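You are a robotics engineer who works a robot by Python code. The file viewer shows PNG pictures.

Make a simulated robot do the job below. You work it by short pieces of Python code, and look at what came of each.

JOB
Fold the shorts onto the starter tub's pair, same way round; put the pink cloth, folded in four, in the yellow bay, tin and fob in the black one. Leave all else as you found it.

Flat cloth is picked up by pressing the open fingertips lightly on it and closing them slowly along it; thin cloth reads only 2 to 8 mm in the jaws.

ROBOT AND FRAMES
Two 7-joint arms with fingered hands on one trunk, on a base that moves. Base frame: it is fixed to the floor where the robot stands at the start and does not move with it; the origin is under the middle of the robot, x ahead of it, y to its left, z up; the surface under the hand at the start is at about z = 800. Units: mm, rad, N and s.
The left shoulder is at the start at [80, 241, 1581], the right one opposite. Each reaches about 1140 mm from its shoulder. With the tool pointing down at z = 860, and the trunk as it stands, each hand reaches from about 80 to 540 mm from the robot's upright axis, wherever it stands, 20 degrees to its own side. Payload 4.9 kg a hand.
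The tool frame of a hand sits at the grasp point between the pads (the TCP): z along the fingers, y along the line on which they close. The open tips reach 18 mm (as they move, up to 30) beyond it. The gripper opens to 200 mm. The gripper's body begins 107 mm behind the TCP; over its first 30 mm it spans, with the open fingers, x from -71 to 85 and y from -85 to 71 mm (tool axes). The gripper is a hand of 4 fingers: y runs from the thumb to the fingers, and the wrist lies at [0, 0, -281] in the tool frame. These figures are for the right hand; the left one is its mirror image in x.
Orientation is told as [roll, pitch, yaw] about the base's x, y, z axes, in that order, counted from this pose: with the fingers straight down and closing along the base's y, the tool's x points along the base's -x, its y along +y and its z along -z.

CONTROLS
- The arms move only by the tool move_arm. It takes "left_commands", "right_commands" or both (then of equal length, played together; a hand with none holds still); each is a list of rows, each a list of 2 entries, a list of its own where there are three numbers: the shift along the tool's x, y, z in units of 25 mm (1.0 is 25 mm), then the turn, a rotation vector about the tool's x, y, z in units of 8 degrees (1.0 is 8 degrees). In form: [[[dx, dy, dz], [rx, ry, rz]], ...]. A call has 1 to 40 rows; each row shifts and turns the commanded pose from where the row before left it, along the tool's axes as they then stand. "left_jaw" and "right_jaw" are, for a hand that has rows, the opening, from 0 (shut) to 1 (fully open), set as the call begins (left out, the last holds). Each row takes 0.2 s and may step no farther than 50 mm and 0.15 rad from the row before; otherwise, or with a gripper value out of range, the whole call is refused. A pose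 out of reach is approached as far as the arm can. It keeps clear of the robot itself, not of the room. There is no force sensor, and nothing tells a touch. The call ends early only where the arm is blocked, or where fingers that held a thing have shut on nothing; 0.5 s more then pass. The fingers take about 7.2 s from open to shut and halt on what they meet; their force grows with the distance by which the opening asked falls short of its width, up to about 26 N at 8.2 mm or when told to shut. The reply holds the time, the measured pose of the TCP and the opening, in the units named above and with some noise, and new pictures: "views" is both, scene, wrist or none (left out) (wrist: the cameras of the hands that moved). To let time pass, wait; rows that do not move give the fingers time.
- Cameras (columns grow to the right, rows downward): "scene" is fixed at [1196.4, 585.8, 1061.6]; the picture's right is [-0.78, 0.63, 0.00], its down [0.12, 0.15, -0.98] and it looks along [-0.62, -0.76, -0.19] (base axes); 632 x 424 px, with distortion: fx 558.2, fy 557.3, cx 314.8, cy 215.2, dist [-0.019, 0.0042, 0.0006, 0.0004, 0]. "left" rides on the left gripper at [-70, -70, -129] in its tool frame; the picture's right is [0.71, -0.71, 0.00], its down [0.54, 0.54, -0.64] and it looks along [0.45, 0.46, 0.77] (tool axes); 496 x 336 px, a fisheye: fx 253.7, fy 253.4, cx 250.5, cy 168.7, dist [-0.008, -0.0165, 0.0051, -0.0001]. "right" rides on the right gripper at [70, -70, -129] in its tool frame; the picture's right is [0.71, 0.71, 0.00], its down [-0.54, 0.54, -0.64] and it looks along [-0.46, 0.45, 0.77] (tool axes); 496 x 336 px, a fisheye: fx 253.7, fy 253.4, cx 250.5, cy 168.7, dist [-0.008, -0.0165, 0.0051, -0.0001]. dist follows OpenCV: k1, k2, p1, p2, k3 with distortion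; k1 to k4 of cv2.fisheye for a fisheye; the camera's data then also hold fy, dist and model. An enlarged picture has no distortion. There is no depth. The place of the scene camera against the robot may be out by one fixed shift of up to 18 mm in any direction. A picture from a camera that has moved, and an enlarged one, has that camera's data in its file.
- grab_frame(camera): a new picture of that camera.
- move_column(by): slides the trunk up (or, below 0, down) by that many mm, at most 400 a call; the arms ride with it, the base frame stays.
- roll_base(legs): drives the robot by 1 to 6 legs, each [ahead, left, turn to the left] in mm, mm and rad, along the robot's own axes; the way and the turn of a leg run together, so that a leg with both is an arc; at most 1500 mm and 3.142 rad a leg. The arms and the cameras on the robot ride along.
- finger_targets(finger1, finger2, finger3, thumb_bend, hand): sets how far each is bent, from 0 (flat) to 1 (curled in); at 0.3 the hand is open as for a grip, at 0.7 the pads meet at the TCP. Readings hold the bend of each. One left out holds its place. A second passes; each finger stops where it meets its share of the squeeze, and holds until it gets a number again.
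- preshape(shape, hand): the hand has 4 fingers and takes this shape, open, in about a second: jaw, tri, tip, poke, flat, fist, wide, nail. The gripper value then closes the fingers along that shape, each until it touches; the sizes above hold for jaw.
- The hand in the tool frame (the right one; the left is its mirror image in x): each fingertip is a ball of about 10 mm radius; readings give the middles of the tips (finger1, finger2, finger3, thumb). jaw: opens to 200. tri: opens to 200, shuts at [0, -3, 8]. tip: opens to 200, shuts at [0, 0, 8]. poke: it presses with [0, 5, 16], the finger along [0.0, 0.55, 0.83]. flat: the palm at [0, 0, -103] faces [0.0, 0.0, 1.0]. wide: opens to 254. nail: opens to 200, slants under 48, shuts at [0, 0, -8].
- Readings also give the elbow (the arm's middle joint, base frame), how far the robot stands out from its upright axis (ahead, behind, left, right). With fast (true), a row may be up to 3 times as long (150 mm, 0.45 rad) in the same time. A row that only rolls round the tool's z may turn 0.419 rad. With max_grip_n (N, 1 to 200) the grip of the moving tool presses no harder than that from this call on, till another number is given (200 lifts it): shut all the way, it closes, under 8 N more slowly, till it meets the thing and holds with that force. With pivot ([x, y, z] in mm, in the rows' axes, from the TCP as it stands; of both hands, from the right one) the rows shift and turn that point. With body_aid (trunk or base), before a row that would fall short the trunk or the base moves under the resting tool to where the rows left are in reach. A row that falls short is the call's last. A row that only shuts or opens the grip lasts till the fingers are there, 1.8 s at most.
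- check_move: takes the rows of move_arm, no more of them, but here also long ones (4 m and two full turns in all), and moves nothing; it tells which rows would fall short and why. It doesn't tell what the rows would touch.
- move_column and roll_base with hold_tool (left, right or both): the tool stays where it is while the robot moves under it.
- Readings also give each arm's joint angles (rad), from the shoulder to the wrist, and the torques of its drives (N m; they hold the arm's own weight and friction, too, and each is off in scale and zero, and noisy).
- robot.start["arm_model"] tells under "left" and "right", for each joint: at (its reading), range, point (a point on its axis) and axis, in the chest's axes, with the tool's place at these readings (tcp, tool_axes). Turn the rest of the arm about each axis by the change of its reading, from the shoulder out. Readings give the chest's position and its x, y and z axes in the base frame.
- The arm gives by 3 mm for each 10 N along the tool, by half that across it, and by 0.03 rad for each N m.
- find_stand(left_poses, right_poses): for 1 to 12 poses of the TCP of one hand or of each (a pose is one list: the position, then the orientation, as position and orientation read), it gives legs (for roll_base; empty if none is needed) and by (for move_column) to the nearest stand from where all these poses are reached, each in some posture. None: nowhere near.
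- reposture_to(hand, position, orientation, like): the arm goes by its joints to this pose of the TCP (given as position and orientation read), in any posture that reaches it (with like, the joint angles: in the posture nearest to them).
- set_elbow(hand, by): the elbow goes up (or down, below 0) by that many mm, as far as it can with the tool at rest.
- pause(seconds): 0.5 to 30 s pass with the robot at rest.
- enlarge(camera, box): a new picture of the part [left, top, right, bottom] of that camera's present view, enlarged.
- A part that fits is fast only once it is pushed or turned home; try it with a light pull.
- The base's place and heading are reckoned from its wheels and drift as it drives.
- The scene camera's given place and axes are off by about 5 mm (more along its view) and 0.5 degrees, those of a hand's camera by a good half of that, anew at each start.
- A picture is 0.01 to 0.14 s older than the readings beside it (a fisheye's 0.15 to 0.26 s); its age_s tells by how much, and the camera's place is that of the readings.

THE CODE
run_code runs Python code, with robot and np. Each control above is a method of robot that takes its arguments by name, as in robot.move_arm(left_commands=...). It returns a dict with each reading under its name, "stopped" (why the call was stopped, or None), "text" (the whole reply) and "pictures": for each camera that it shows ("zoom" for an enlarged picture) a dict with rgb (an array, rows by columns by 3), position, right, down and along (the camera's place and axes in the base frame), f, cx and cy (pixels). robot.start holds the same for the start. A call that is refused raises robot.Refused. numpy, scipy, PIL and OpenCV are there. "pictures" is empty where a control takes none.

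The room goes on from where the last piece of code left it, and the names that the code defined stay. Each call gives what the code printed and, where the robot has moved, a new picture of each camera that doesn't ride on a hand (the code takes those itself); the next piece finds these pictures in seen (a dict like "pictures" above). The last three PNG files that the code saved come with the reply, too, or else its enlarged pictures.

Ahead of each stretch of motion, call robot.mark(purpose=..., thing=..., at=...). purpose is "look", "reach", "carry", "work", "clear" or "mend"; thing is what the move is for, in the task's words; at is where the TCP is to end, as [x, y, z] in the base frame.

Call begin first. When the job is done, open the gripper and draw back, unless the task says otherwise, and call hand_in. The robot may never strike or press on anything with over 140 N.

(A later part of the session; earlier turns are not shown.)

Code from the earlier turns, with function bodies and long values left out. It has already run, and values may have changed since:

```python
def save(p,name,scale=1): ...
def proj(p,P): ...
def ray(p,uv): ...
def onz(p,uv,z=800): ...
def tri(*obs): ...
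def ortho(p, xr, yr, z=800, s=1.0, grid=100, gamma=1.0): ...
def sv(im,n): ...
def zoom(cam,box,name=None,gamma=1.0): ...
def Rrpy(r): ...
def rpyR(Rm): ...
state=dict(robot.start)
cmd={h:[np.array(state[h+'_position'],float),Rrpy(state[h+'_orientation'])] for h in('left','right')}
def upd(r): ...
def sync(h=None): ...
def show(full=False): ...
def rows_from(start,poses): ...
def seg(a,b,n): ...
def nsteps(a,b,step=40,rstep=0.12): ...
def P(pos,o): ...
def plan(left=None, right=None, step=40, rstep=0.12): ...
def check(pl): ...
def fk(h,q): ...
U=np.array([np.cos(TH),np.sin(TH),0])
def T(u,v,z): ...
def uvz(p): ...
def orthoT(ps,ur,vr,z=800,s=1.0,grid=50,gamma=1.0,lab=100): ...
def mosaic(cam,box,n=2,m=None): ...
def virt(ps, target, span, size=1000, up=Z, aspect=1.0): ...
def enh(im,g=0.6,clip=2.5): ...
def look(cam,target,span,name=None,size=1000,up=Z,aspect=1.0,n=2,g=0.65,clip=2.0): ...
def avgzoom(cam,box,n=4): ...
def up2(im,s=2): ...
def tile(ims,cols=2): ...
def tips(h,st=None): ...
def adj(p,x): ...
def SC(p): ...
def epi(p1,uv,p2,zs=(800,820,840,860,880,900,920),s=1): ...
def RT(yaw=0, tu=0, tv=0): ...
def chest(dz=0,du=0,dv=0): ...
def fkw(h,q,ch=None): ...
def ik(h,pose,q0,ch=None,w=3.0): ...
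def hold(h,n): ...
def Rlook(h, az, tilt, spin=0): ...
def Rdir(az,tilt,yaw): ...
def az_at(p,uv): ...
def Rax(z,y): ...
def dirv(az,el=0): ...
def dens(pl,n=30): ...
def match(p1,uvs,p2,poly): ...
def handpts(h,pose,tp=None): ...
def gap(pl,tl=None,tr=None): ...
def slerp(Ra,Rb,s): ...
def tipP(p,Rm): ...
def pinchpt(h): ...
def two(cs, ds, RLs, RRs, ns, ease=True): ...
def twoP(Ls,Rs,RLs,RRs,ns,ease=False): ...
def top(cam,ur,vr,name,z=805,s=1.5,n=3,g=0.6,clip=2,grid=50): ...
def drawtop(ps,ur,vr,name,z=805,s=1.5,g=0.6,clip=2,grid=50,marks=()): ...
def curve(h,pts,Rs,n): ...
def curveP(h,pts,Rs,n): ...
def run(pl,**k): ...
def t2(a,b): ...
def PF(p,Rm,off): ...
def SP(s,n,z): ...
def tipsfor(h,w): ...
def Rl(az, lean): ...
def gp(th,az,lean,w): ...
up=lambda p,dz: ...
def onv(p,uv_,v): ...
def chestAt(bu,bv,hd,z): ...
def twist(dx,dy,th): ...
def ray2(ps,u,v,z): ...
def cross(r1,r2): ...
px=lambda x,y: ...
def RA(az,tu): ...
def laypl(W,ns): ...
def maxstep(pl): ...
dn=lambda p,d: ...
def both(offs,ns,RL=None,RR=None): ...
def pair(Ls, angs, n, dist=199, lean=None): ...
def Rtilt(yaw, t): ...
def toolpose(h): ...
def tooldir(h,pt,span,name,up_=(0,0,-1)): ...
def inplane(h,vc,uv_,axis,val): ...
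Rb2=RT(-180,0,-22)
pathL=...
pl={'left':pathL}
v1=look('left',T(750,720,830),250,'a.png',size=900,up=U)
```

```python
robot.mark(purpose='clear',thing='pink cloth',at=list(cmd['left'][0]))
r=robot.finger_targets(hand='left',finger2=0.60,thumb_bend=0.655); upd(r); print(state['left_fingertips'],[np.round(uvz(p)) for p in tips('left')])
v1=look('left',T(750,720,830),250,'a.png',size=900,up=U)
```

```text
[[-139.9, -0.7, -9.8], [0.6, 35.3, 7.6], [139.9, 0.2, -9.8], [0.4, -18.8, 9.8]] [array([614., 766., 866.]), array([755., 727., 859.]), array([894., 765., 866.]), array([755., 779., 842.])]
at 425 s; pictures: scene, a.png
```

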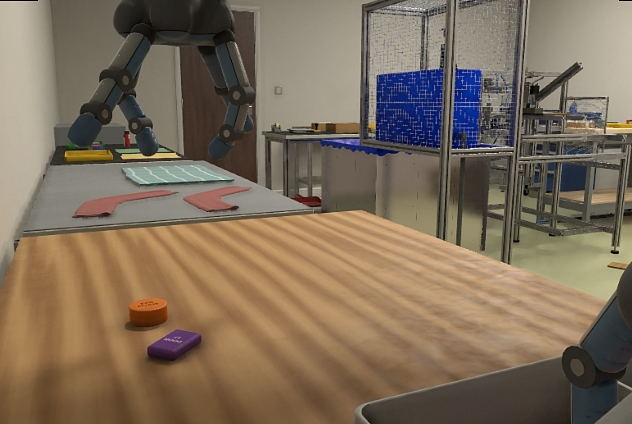

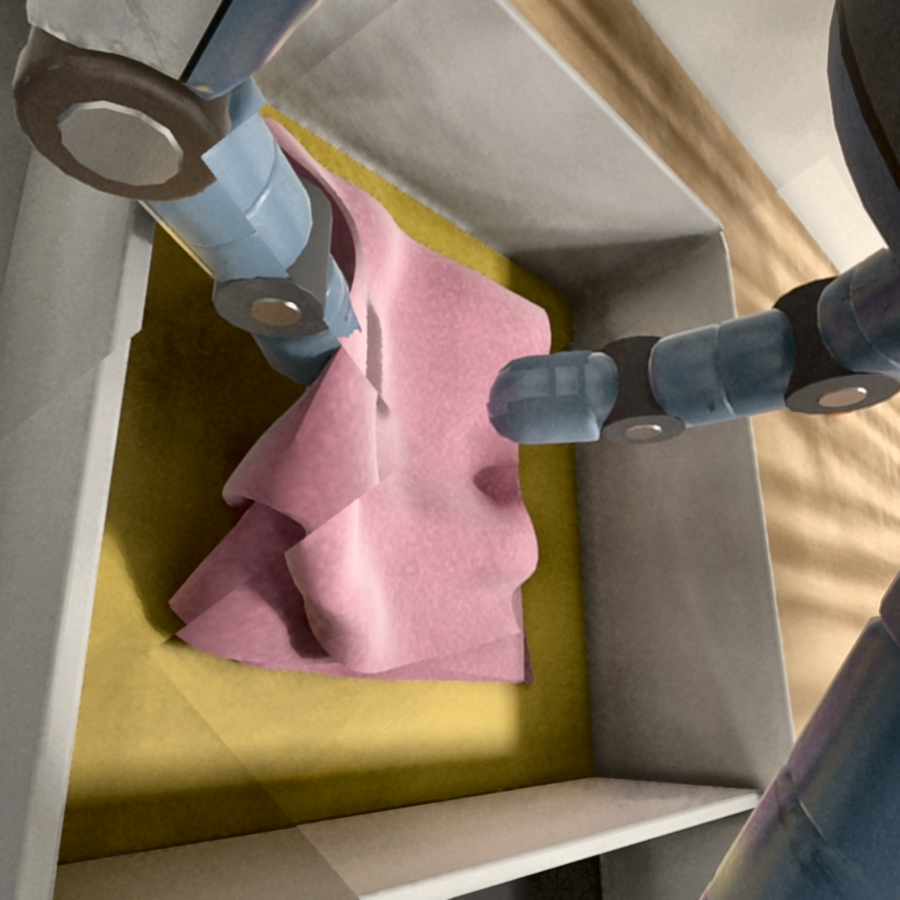

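```python
pathL=curveP('left',[(754,772,866),(754,780,895),(756,770,935)],[RT(-180,0,-15),RT(-180,0,-11),RT(-180,0,-4)],8)
robot.mark(purpose='clear',thing='pink cloth',at=list(pathL[-1][0]))
r=run({'left':pathL}); show()
v1=look('left',T(750,720,820),250,'a.png',size=900,up=U)
psL=top('left',(640,870),(600,850),'b.png',z=812,s=3.6,n=2)
v2=look('right',T(750,740,840),200,'c.png',size=800,aspect=0.6)
```

```text
left [942.4, 526.0, 941.3] [0.071, 0.0, 2.857] w 127.9 err [-0.4  0.2 -1.7] q [0.173, 1.239, -1.592, 1.122, 1.335, -1.365, -0.986] elb [652.0, 835.0, 1303.0]
right [916.8, -3.3, 1010.6] [-0.003, 0.004, 0.494] w 69.9 err [0.6 0.5 0.6] q [1.143, 1.623, -1.995, 1.419, 1.688, -1.161, -1.726] elb [538.0, -86.0, 1456.0]
t 427.1 base [178.5, 512.5, 0.094] chest [185.7, 511.9, 1449.7] stopped None
at 427 s; pictures: scene, a.png, b.png, c.png
```

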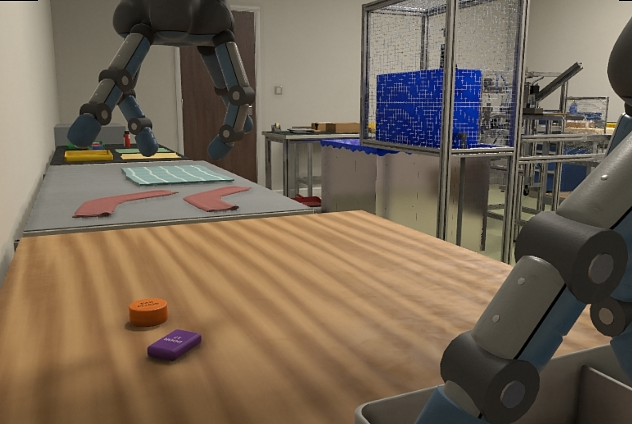

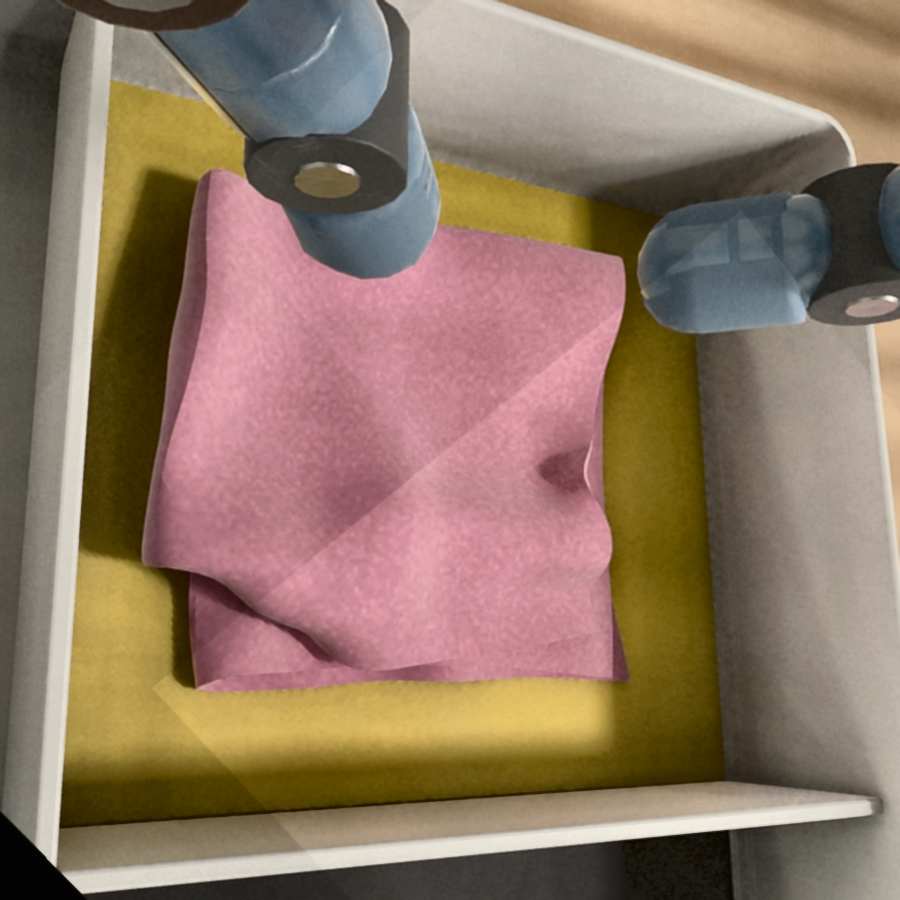

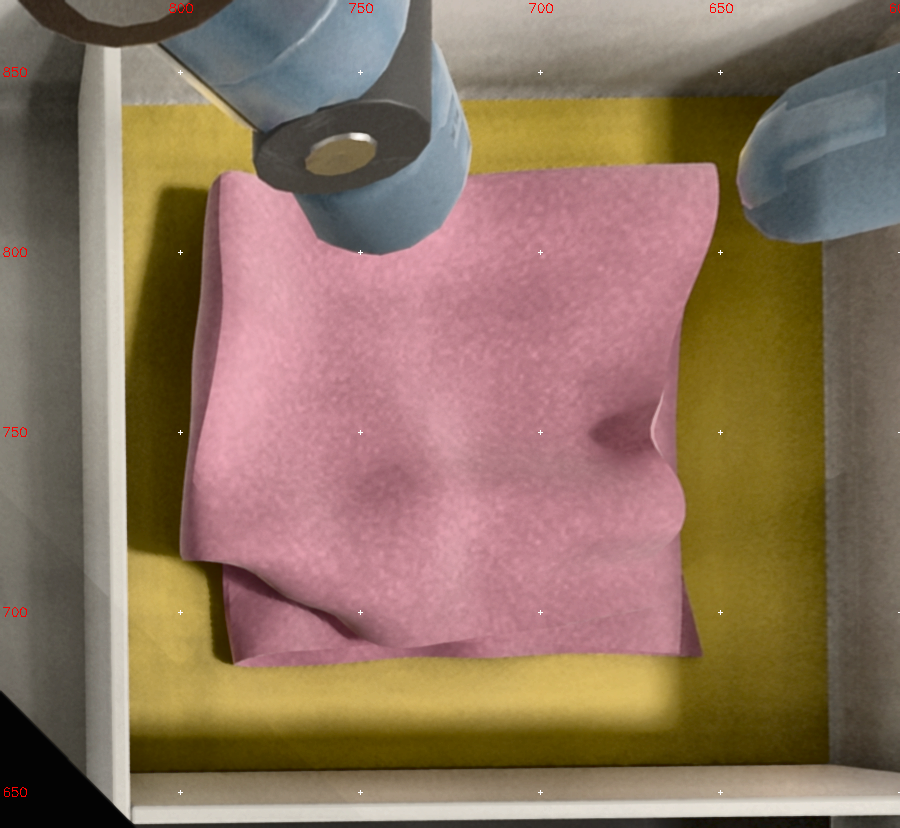

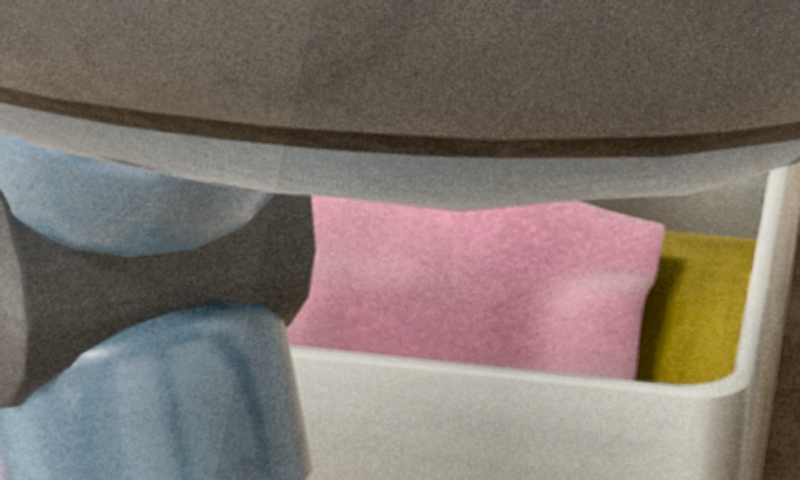

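```python
print('spine far corner',t2((v1,(215,172)),(v2,(663,226))))
vt=look('right',T(918,300,812),200,'a.png',size=900,up=U)
vsx=look('scene',T(918,300,812),150,'b.png',size=900,aspect=0.7,n=1)
psR=top('right',(850,980),(200,410),'c.png',z=815,s=4.5,n=2,grid=20)
print(np.round(uvz(vt['position'])))
```

```text
spine far corner (array([812., 791., 827.]), array([1.8, 1.8]))
[ 879.  158. 1140.]
at 427 s; pictures: a.png, b.png, c.png
```

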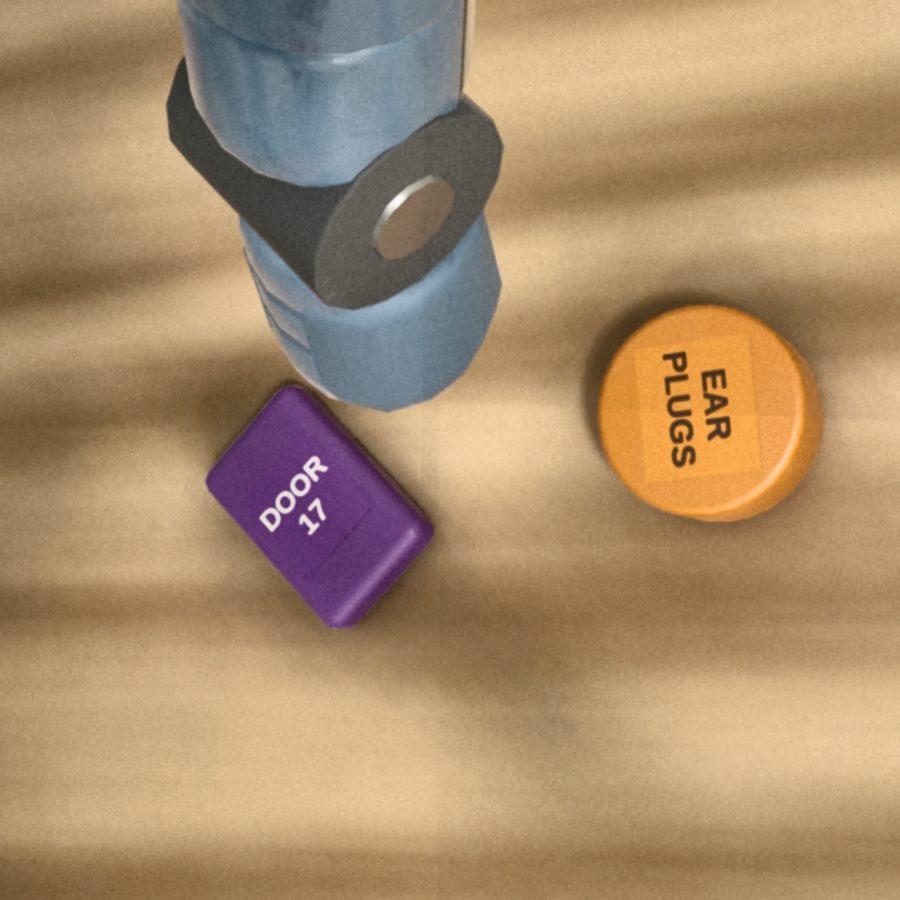

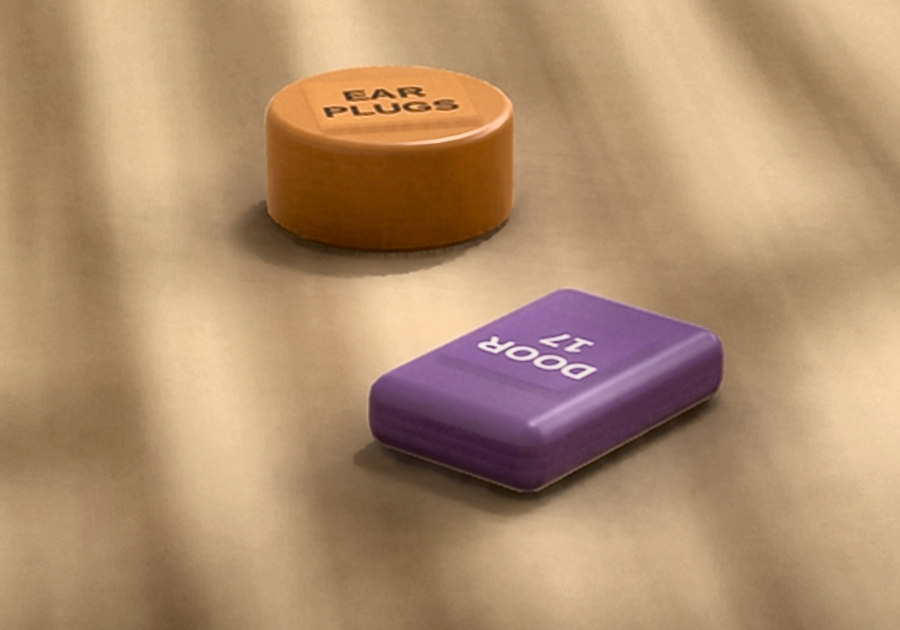

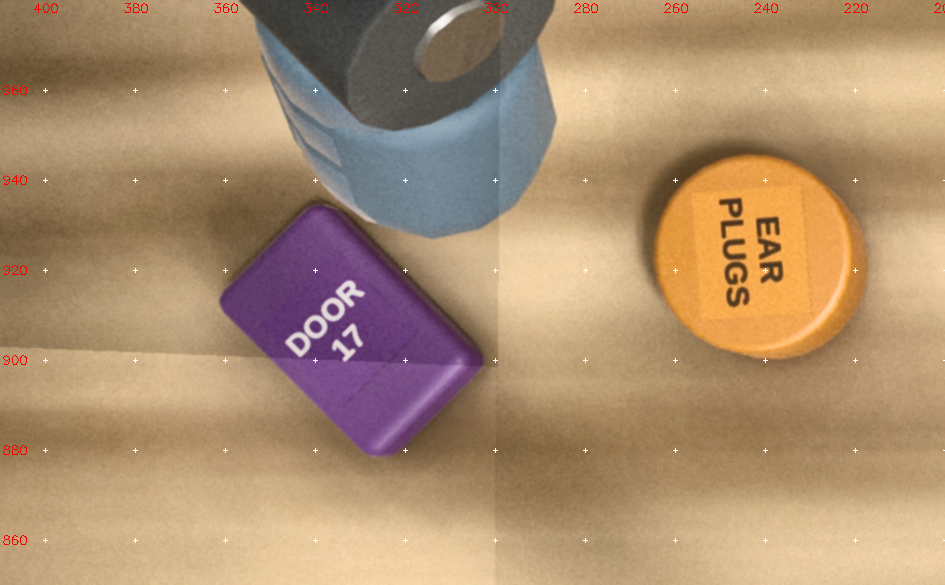

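```python
Rj=RT(45,0,0)
robot.mark(purpose='reach',thing='tin',at=list(T(923,241,820)))
pathL=curveP('left',[(760,800,1000),(762,860,1060),(765,905,1085)],[RT(-180,0,0)]*3,18)
pathR=curve('right',[(905,247,960),(920,242,910),(923,241,872)],[Rj]*3,18)
pl={'left':pathL,'right':pathR}; c=check(pl); print(c[:20],maxstep(pl))
ql=state['left_joint angles']; ql,e,eL=ik('left',pathL[-1],ql); print(np.round(eL))
if c.startswith('every') and eL[1]<1110:
    r=robot.preshape(shape='jaw',hand='right'); upd(r)
    r=run(pl,rj=0.33,lj=0.25); show(True); print(np.round(uvz(state['left_elbow'])))
    psR=top('right',(860,990),(180,380),'a.png',z=820,s=4.5,n=2,grid=20)
    psL=top('left',(470,870),(590,1220),'b.png',z=825,s=1.6)
```

```text
every row is in reac (np.float64(15.0), 0.012)
[ 376. 1048. 1382.]
left [989.8, 652.6, 1091.4] [0.0, 0.002, 2.857] w 49.1 err [ 0.4  0.4 -1.6] q [0.332, 1.426, -1.525, 1.19, 1.417, -1.553, -1.094] elb [654.0, 909.0, 1388.0]
   tips [[-145.6, 0.0, -12.6], [0.6, 35.3, 7.6], [146.1, 0.7, -13.5], [-0.1, -35.3, 9.2]] tq [0.69, 38.24, 11.98, 0.89, 0.25, 0.16, 0.05]
right [953.2, -29.7, 872.3] [-0.003, 0.005, 0.494] w 66.0 err [-0.3 -0.3  0.3] q [1.002, 1.388, -2.039, 1.023, 1.649, -1.075, -1.922] elb [580.0, -37.0, 1351.0]
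   tips [[42.3, -0.2, 7.8], [-0.2, 42.1, 8.0], [-43.0, 0.3, 7.9], [0.2, -41.8, 7.9]] tq [0.44, 37.38, 10.16, -2.31, -0.08, 0.08, 0.07]
t 432.7 base [178.5, 512.5, 0.094] chest [186.3, 513.1, 1450.1] stopped None
[ 371. 1057. 1388.]
at 433 s; pictures: scene, a.png, b.png
```

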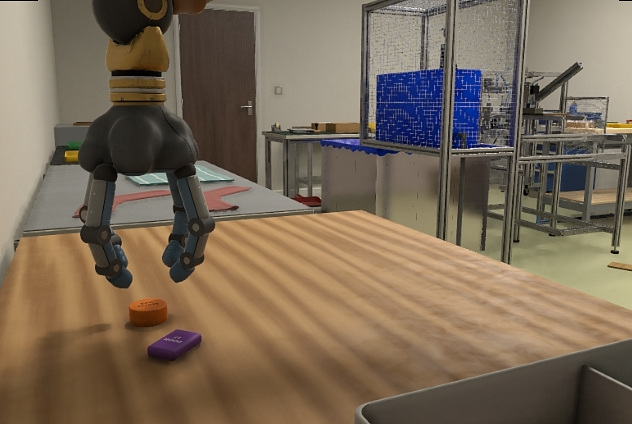

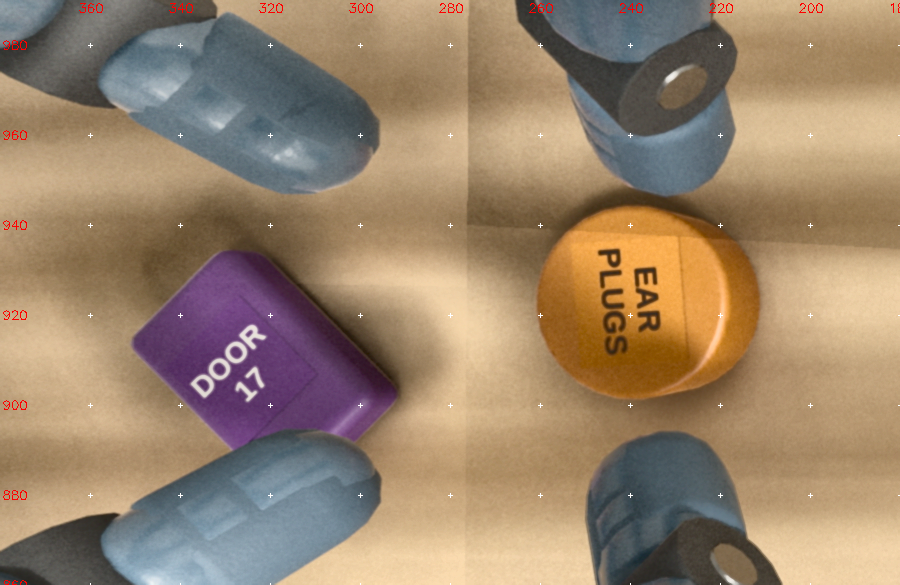

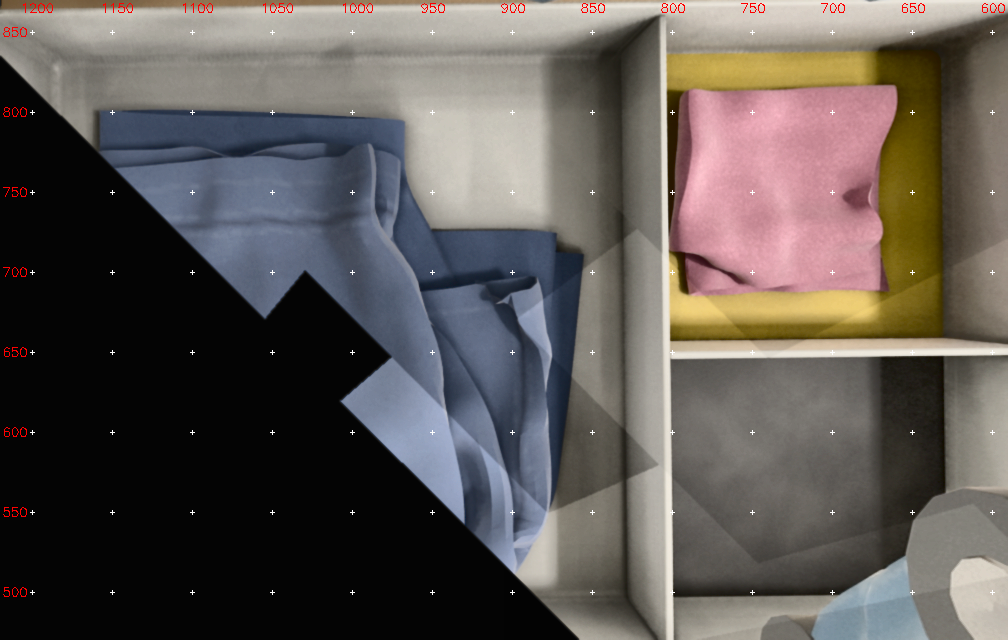

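```python
Gt=P(T(923,240,821),Rj)
r=run(plan(right=[up(Gt,15),Gt],step=[20,8]))
r=run({'right':[Gt]*6},rj=0.0,max_grip_n=10); show(True)
vsx=look('scene',T(923,250,830),170,'b.png',size=700,aspect=0.7,n=1)
```

```text
left [989.8, 652.5, 1091.5] [0.0, 0.002, 2.857] w 49.1 err [ 0.4  0.3 -1.5] q [0.332, 1.428, -1.525, 1.192, 1.417, -1.553, -1.094] elb [654.0, 909.0, 1388.0]
   tips [[-145.6, 0.0, -12.6], [0.6, 35.3, 7.6], [146.1, 0.7, -13.5], [-0.1, -35.3, 9.2]] tq [0.14, 38.58, 11.99, 0.94, 0.4, 0.23, 0.02]
right [952.9, -30.7, 821.8] [-0.003, 0.005, 0.494] w 39.8 err [-0.3 -0.3  0.8] q [0.955, 1.307, -2.049, 0.897, 1.649, -1.033, -1.981] elb [588.0, -16.0, 1315.0]
   tips [[27.0, 0.1, 7.1], [-0.3, 29.3, 7.0], [-30.0, 0.0, 7.6], [-0.2, -28.1, 7.4]] tq [-0.78, 37.43, 9.17, -2.49, -0.12, 0.08, 0.01]
t 436.6 base [178.5, 512.5, 0.094] chest [186.3, 513.2, 1449.5] stopped None
at 437 s; pictures: scene, b.png
```

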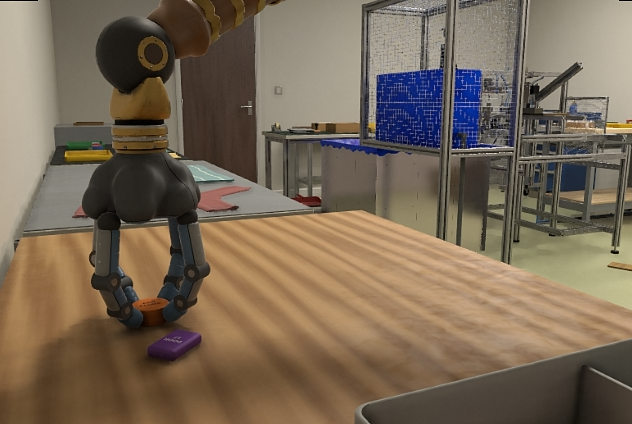

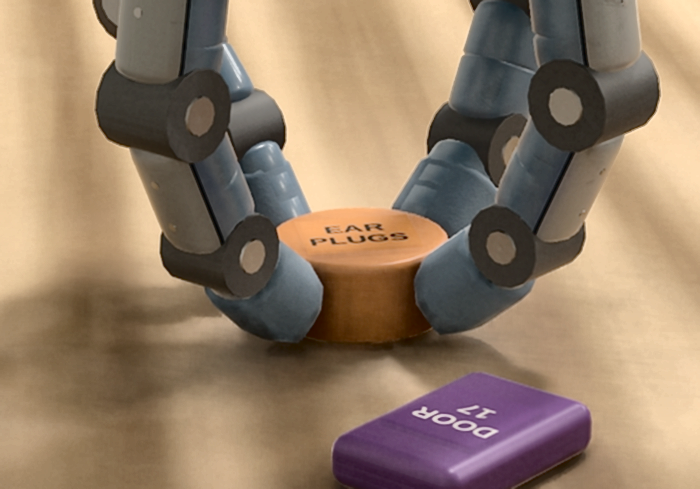

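```python
pathR=curve('right',[(900,275,885),(800,445,945),(665,640,962),(577,745,932)],[Rj]*4,21)
pl={'right':pathR}; c=check(pl); g_=gap(pl); print(c[:20],maxstep(pl),min(g_))
if c.startswith('every') and min(g_)>25:
    robot.mark(purpose='carry',thing='tin',at=list(T(576,748,827)))
    r=run(pl); show(True)
    vR=look('right',T(576,720,830),330,'a.png',size=900,up=U)
    vL=look('left',T(576,720,840),330,'b.png',size=900,up=U)
    psR=top('right',(470,690),(590,860),'c.png',z=806,s=3.2,n=2,grid=25)
```

```text
every row is in reac (np.float64(48.7), 0) 83
left [989.7, 653.6, 1091.4] [0.002, 0.002, 2.857] w 49.1 err [ 0.3  1.4 -1.6] q [0.33, 1.426, -1.525, 1.19, 1.415, -1.553, -1.093] elb [654.0, 908.0, 1388.0]
   tips [[-145.6, 0.0, -12.6], [0.6, 35.3, 7.6], [146.1, 0.7, -13.5], [-0.1, -35.3, 9.2]] tq [0.48, 38.13, 11.34, 0.85, 0.28, 0.25, 0.01]
right [764.8, 552.2, 931.2] [-0.003, 0.005, 0.494] w 39.0 err [ 0.9  0.4 -0.8] q [0.415, 1.473, -2.025, 1.81, 1.349, -1.162, -0.504] elb [714.0, 179.0, 1389.0]
   tips [[27.0, 0.1, 7.1], [0.9, 28.6, 8.0], [-30.0, 1.3, 7.8], [-0.4, -27.2, 7.3]] tq [-0.71, 28.7, 11.97, 2.29, 0.07, 0.08, 0.09]
t 442.0 base [178.5, 512.5, 0.094] chest [186.3, 515.8, 1450.7] stopped None
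at 442 s; pictures: scene, a.png, b.png, c.png
```

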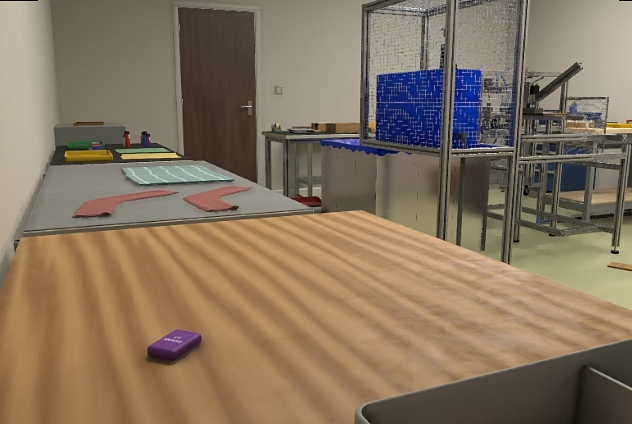

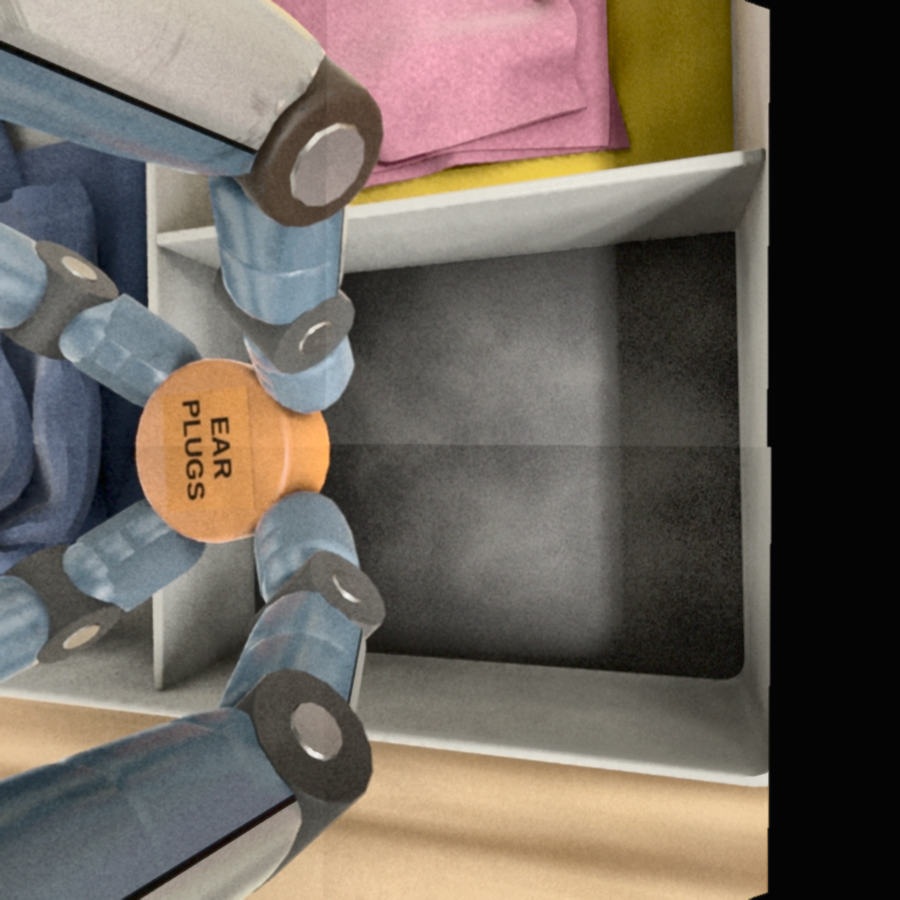

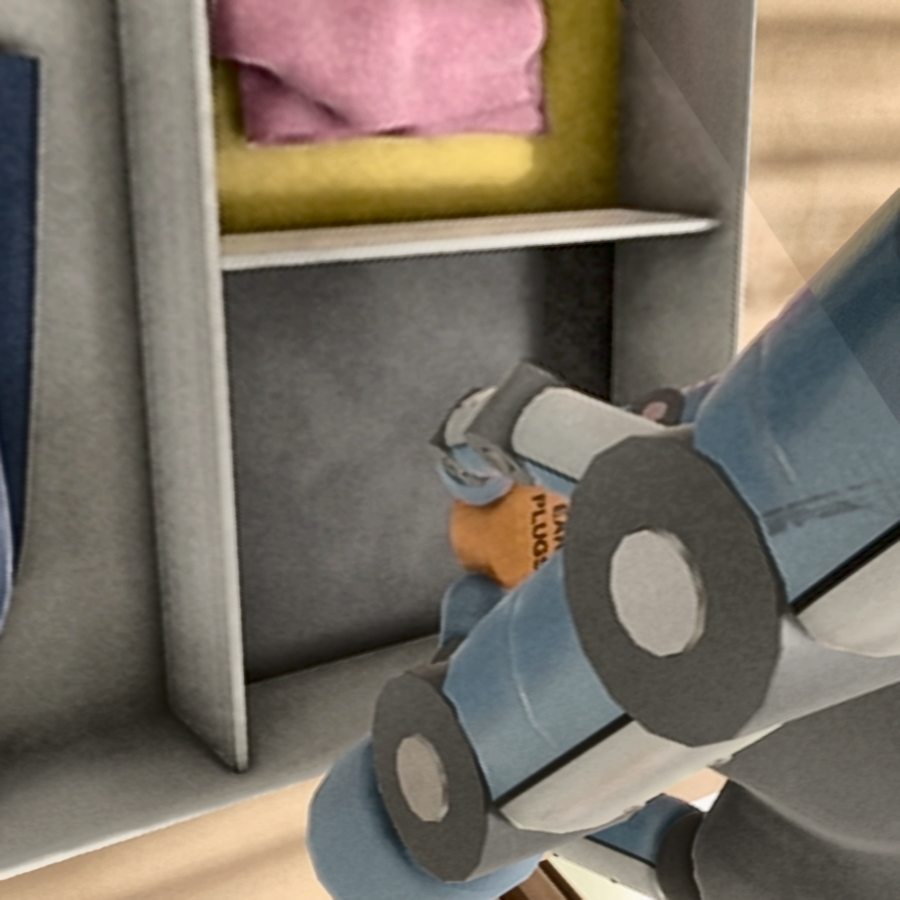

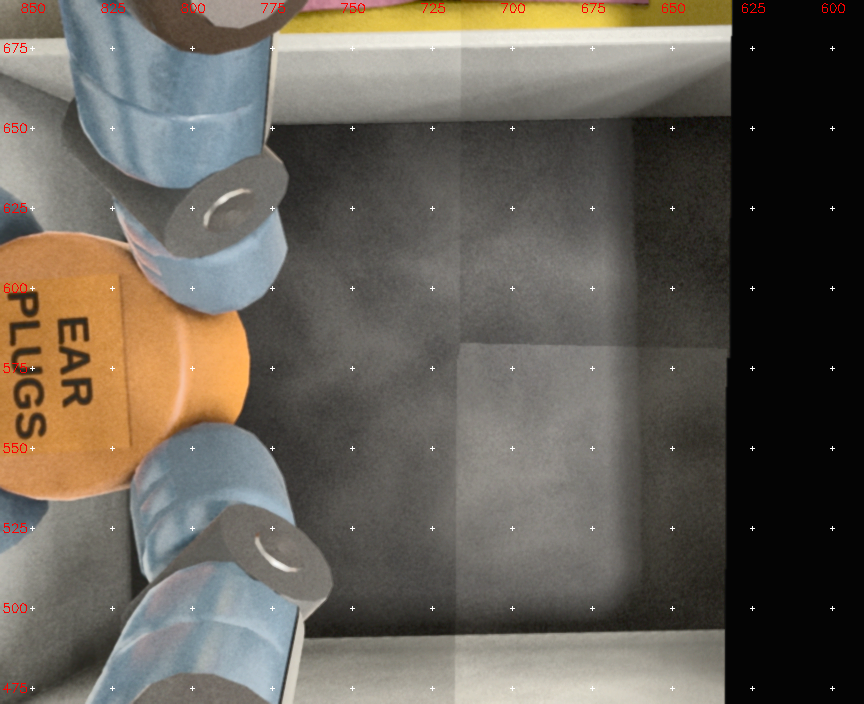

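```python
print('floor far-right',t2((vR,(735,232)),(vL,(613,242))))
print('cloth corner',t2((vR,(629,147)),(vL,(546,133))))
print('divider near top',t2((vR,(160,688)),(vL,(241,768))))
print('mid divider right top',t2((vR,(763,152)),(vL,(717,226))))
```

```text
floor far-right (array([647., 624., 819.]), array([2.8, 2.8]))
cloth corner (array([687., 657., 812.]), array([1., 1.]))
divider near top (array([489., 819., 865.]), array([0.8, 0.8]))
mid divider right top (array([655., 621., 871.]), array([0.3, 0.3]))
at 442 s; pictures: none, as the robot has not moved
```

```python
Pt=P(T(573,746,827.5),Rj)
r=run(plan(right=[P(T(573,746,880),Rj),up(Pt,12),Pt],step=[28,20,6])); show()
vR=look('right',T(576,735,830),220,'a.png',size=800,up=U)
vL=look('left',T(576,735,830),260,'b.png',size=800,up=U)
```

```text
left [989.5, 653.6, 1091.5] [0.002, 0.002, 2.857] w 49.1 err [ 0.1  1.4 -1.5] q [0.33, 1.428, -1.525, 1.189, 1.417, -1.553, -1.094] elb [655.0, 908.0, 1388.0]
right [760.8, 553.9, 828.8] [-0.005, 0.004, 0.494] w 39.3 err [0.5 0.  1.3] q [0.367, 1.337, -2.122, 1.658, 1.246, -1.066, -0.525] elb [705.0, 202.0, 1324.9]
t 443.9 base [178.5, 512.5, 0.094] chest [185.3, 515.9, 1449.7] stopped None
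at 444 s; pictures: scene, a.png, b.png
```

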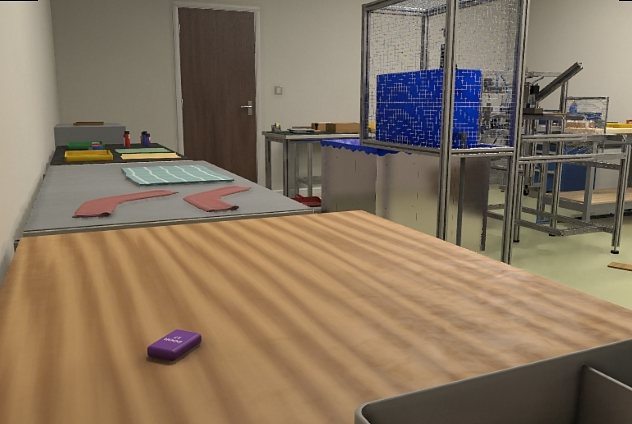

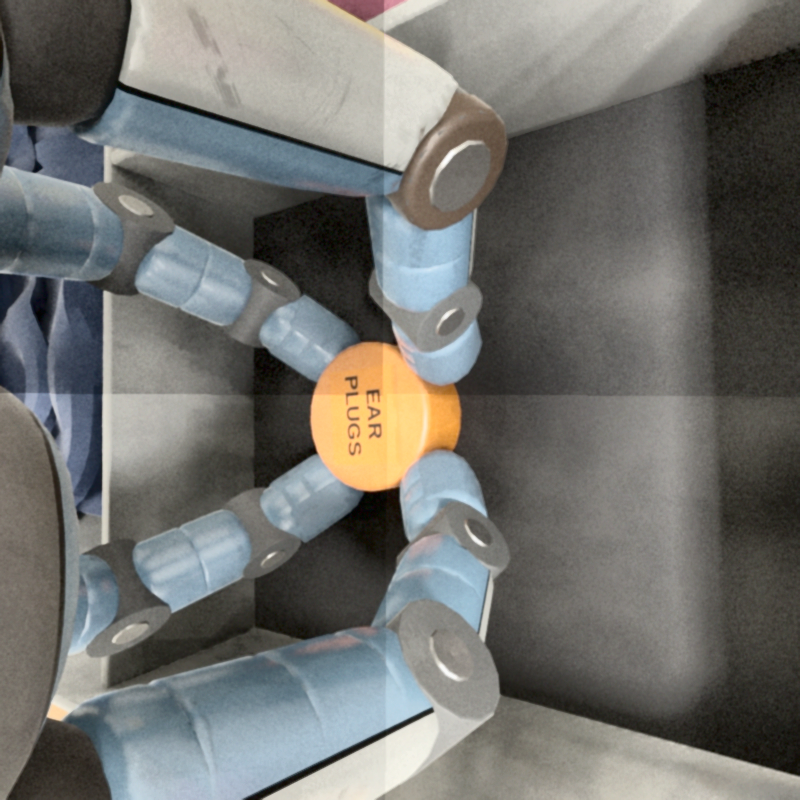

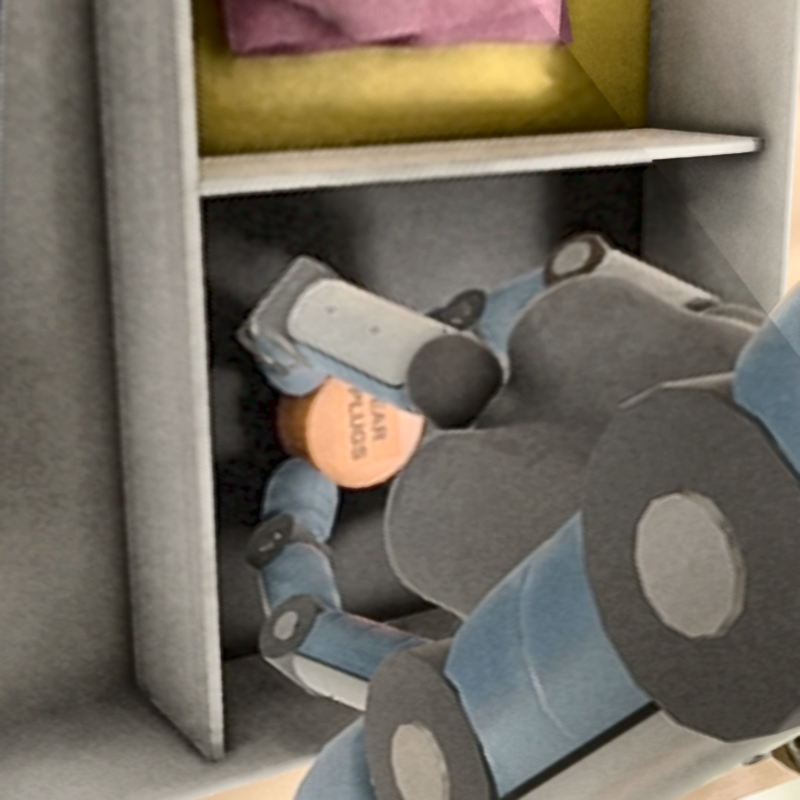

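```python
robot.mark(purpose='clear',thing='tin',at=list(T(575,742,915)))
r=run({'right':[Pt]*2+seg(Pt,P(T(574,743,912),Rj),4)},rj=0.27); show()
pathR=curve('right',[(640,670,950),(790,470,940),(890,350,895),(907.5,332,862)],[Rj]*4,18)
pl={'right':pathR}; c=check(pl); print(c[:20],maxstep(pl),min(gap(pl)))
vR=look('right',T(576,735,815),220,'b.png',size=600,up=U,n=1)
if state['right_grip_width']>48:
    robot.mark(purpose='reach',thing='fob',at=list(T(907.5,332,819.5)))
    r=run(pl,rj=0.33); show(True)
    psR=top('right',(850,970),(270,400),'a.png',z=811,s=6,n=2,grid=20)
```

```text
left [989.9, 653.5, 1091.0] [0.002, 0.002, 2.857] w 49.1 err [ 0.5  1.3 -2. ] q [0.33, 1.428, -1.525, 1.19, 1.417, -1.553, -1.094] elb [654.0, 908.0, 1388.0]
right [761.6, 551.0, 911.5] [-0.003, 0.004, 0.494] w 52.8 err [ 1.2  0.3 -0.5] q [0.414, 1.445, -2.044, 1.794, 1.319, -1.15, -0.501] elb [712.0, 180.0, 1375.0]
t 446.6 base [178.5, 512.5, 0.094] chest [186.3, 515.9, 1449.9] stopped None
every row is in reac (np.float64(60.1), 0) 94
Traceback (most recent call last):
  File "code156", line 8, in <module>
    r=run(pl,rj=0.33); show(True)
  File "code73", line 5, in run
    r=_run(pl,**k)
  File "code5", line 53, in run
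    r=upd(robot.move_arm(**kw,**k))
          ~~~~~~~~~~~~~~^^^^^^^^^^
Refused: row 6 steps farther than a row can; nothing moved
at 447 s; pictures: scene, b.png
```

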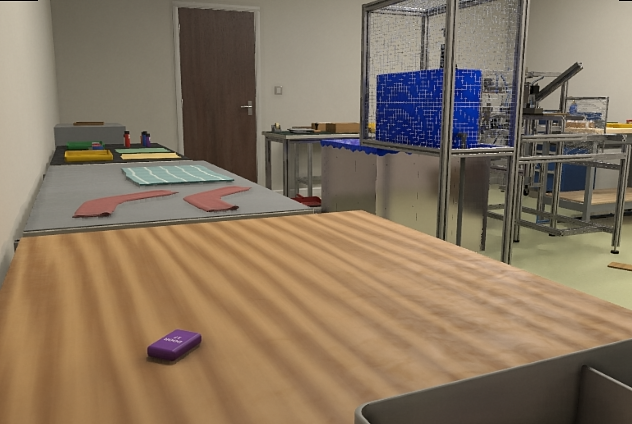

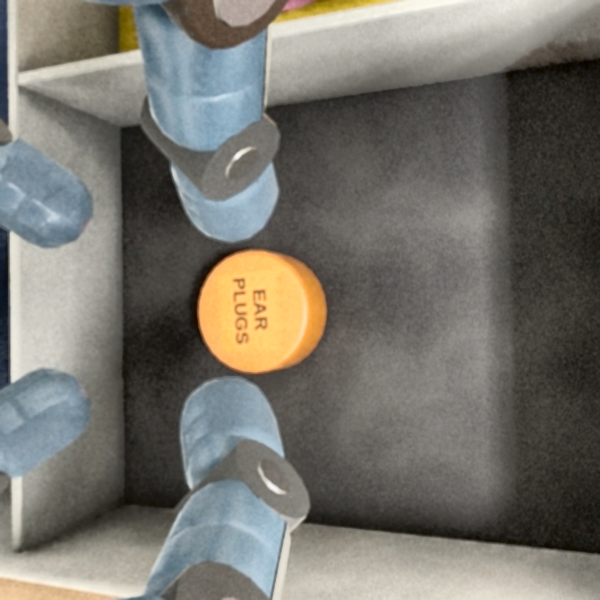

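```python
def even(h,path,step):
    q=[tuple(cmd[h])]+list(path); ps_=np.array([p[0] for p in q]); s=np.r_[0,np.cumsum(np.linalg.norm(np.diff(ps_,axis=0),axis=1))]
    n=int(np.ceil(s[-1]/step*1.25)); x=np.linspace(0,1,n+1)[1:]; x=0.5*x+0.5*(3*x*x-2*x**3); out=[]
    for d in x*s[-1]:
        i=min(np.searchsorted(s,d)-1,len(q)-2); i=max(i,0); f=(d-s[i])/max(s[i+1]-s[i],1e-9)
        out.append((ps_[i]+(ps_[i+1]-ps_[i])*f,slerp(q[i][1],q[i+1][1],min(f,1))))
    return out
pathR=even('right',curve('right',[(640,670,950),(790,470,940),(890,350,895),(907.5,332,862)],[Rj]*4,80),45)
pl={'right':pathR}; print(len(pathR),maxstep(pl))
robot.mark(purpose='reach',thing='fob',at=list(T(907.5,332,819.5)))
r=run(pl,rj=0.33); show(True)
psR=top('right',(850,970),(270,400),'a.png',z=811,s=6,n=2,grid=20)
```

```text
16 (np.float64(44.1), 0)
left [989.9, 652.4, 1091.2] [0.0, 0.002, 2.857] w 49.1 err [ 0.5  0.2 -1.8] q [0.332, 1.426, -1.525, 1.19, 1.415, -1.552, -1.094] elb [654.0, 909.0, 1388.0]
   tips [[-145.6, 0.0, -12.6], [0.6, 35.3, 7.6], [146.1, 0.7, -13.5], [-0.1, -35.3, 9.2]] tq [1.18, 38.84, 11.62, 0.64, 0.37, 0.12, 0.11]
right [964.1, 61.9, 861.9] [-0.003, 0.005, 0.494] w 64.5 err [-0.2 -0.4 -0.1] q [0.918, 1.393, -2.068, 1.117, 1.618, -1.047, -1.733] elb [605.0, -12.0, 1352.0]
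   tips [[42.5, -0.1, 7.6], [-0.4, 43.6, 9.3], [-43.3, -0.5, 8.2], [0.2, -42.4, 8.5]] tq [-0.58, 36.81, 10.23, -1.95, -0.24, -0.12, 0.08]
t 451.0 base [178.5, 512.5, 0.094] chest [186.4, 513.5, 1450.4] stopped None
at 451 s; pictures: scene, a.png
```

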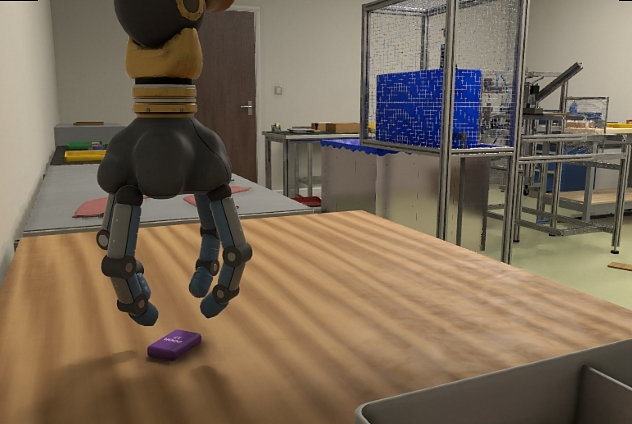

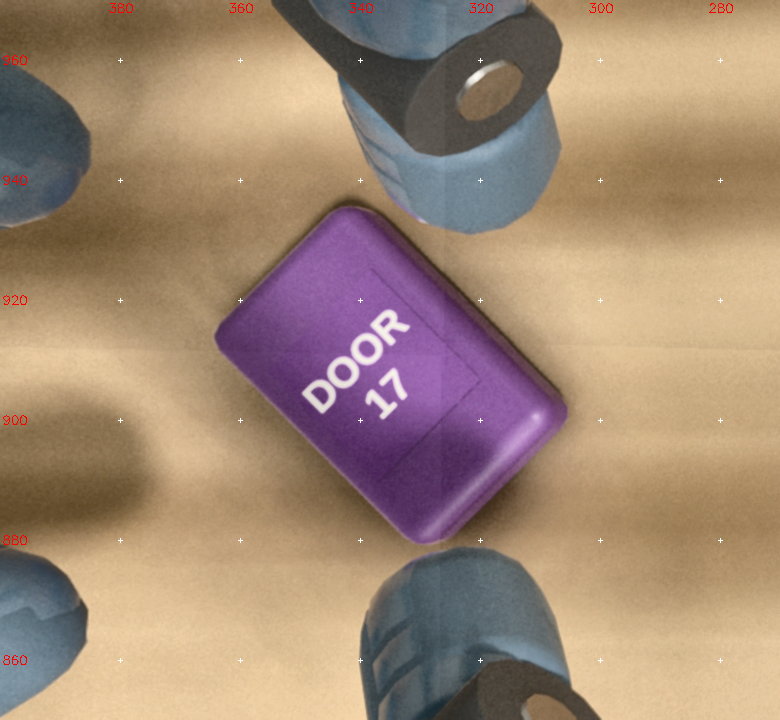

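```python
Gf=P(T(907.7,336,819.3),Rj)
r=run(plan(right=[up(Gf,14),Gf],step=[16,7])); print([np.round(uvz(p),1) for p in tips('right')])
r=run({'right':[Gf]*8},rj=0.0,max_grip_n=10); show(True)
vsx=look('scene',T(908,345,820),150,'b.png',size=700,aspect=0.7,n=1)
vR=look('right',T(908,336,810),130,'a.png',size=600,up=U,n=1)
```

```text
[array([878. , 305.9, 812.5]), array([877.5, 366. , 812.4]), array([939.2, 365.9, 811.5]), array([937.8, 305.5, 811.5])]
left [990.0, 652.4, 1091.2] [0.0, 0.002, 2.857] w 49.1 err [ 0.6  0.2 -1.8] q [0.332, 1.426, -1.525, 1.19, 1.417, -1.553, -1.094] elb [654.0, 909.0, 1388.0]
   tips [[-145.6, 0.0, -12.6], [0.6, 35.3, 7.6], [146.1, 0.7, -13.5], [-0.1, -35.3, 9.2]] tq [0.65, 38.05, 11.63, 0.4, 0.39, 0.21, 0.08]
right [965.8, 65.6, 819.5] [-0.003, 0.005, 0.494] w 36.4 err [ 0.2 -0.4  0.2] q [0.876, 1.326, -2.08, 1.019, 1.613, -1.011, -1.772] elb [612.0, 7.0, 1322.0]
   tips [[32.4, 0.7, 8.0], [0.1, 23.9, 7.5], [-33.9, 1.7, 7.3], [0.3, -23.6, 7.9]] tq [-0.1, 36.5, 9.83, -1.82, -0.05, -0.12, 0.09]
t 455.4 base [178.5, 512.5, 0.094] chest [186.5, 513.6, 1449.9] stopped None
at 455 s; pictures: scene, b.png, a.png
```

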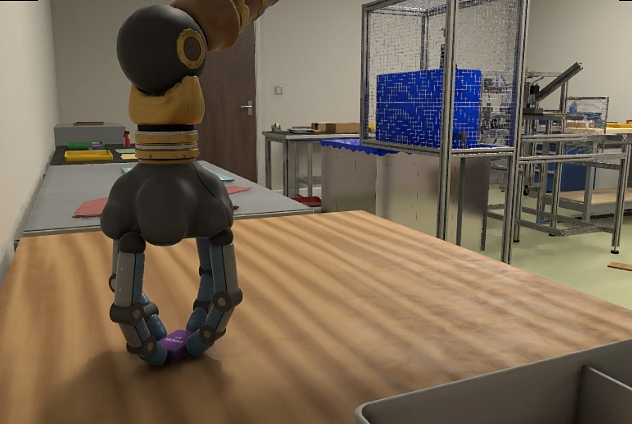

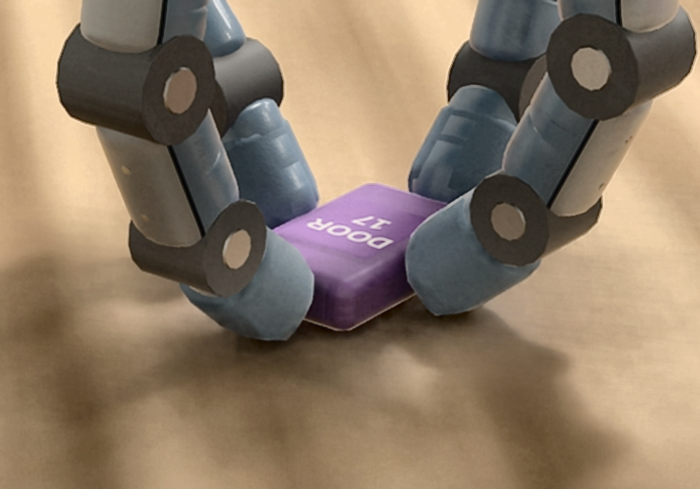

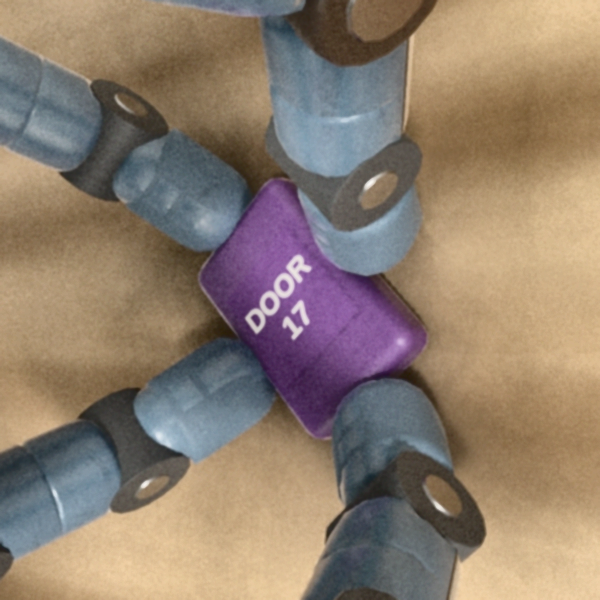

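```python
robot.mark(purpose='carry',thing='fob',at=list(T(573,690,826)))
r=run({'right':curve('right',[(907,337,833),(900,348,868)],[Rj]*2,4)}); show(True)
vsx=look('scene',T(900,350,850),170,'b.png',size=700,aspect=0.7,n=1)
```

```text
left [989.8, 652.6, 1091.3] [0.0, 0.002, 2.859] w 49.1 err [ 0.4  0.4 -1.7] q [0.332, 1.428, -1.525, 1.19, 1.417, -1.553, -1.094] elb [654.0, 909.0, 1387.0]
   tips [[-145.6, 0.0, -12.6], [0.6, 35.3, 7.6], [146.1, 0.7, -13.5], [-0.1, -35.3, 9.2]] tq [-0.7, 39.04, 11.17, 0.86, 0.3, 0.27, 0.05]
right [961.9, 79.0, 868.3] [-0.005, 0.004, 0.494] w 34.6 err [ 0.3 -0.7  0.3] q [0.913, 1.412, -2.077, 1.166, 1.611, -1.044, -1.682] elb [608.0, -12.0, 1359.0]
   tips [[32.2, 0.1, 8.1], [-0.3, 22.8, 6.1], [-34.2, 0.1, 8.4], [0.0, -25.2, 8.3]] tq [-0.29, 35.38, 10.52, -2.36, -0.04, -0.01, 0.04]
t 456.7 base [178.5, 512.6, 0.094] chest [186.1, 513.8, 1449.4] stopped None
at 457 s; pictures: scene, b.png
```

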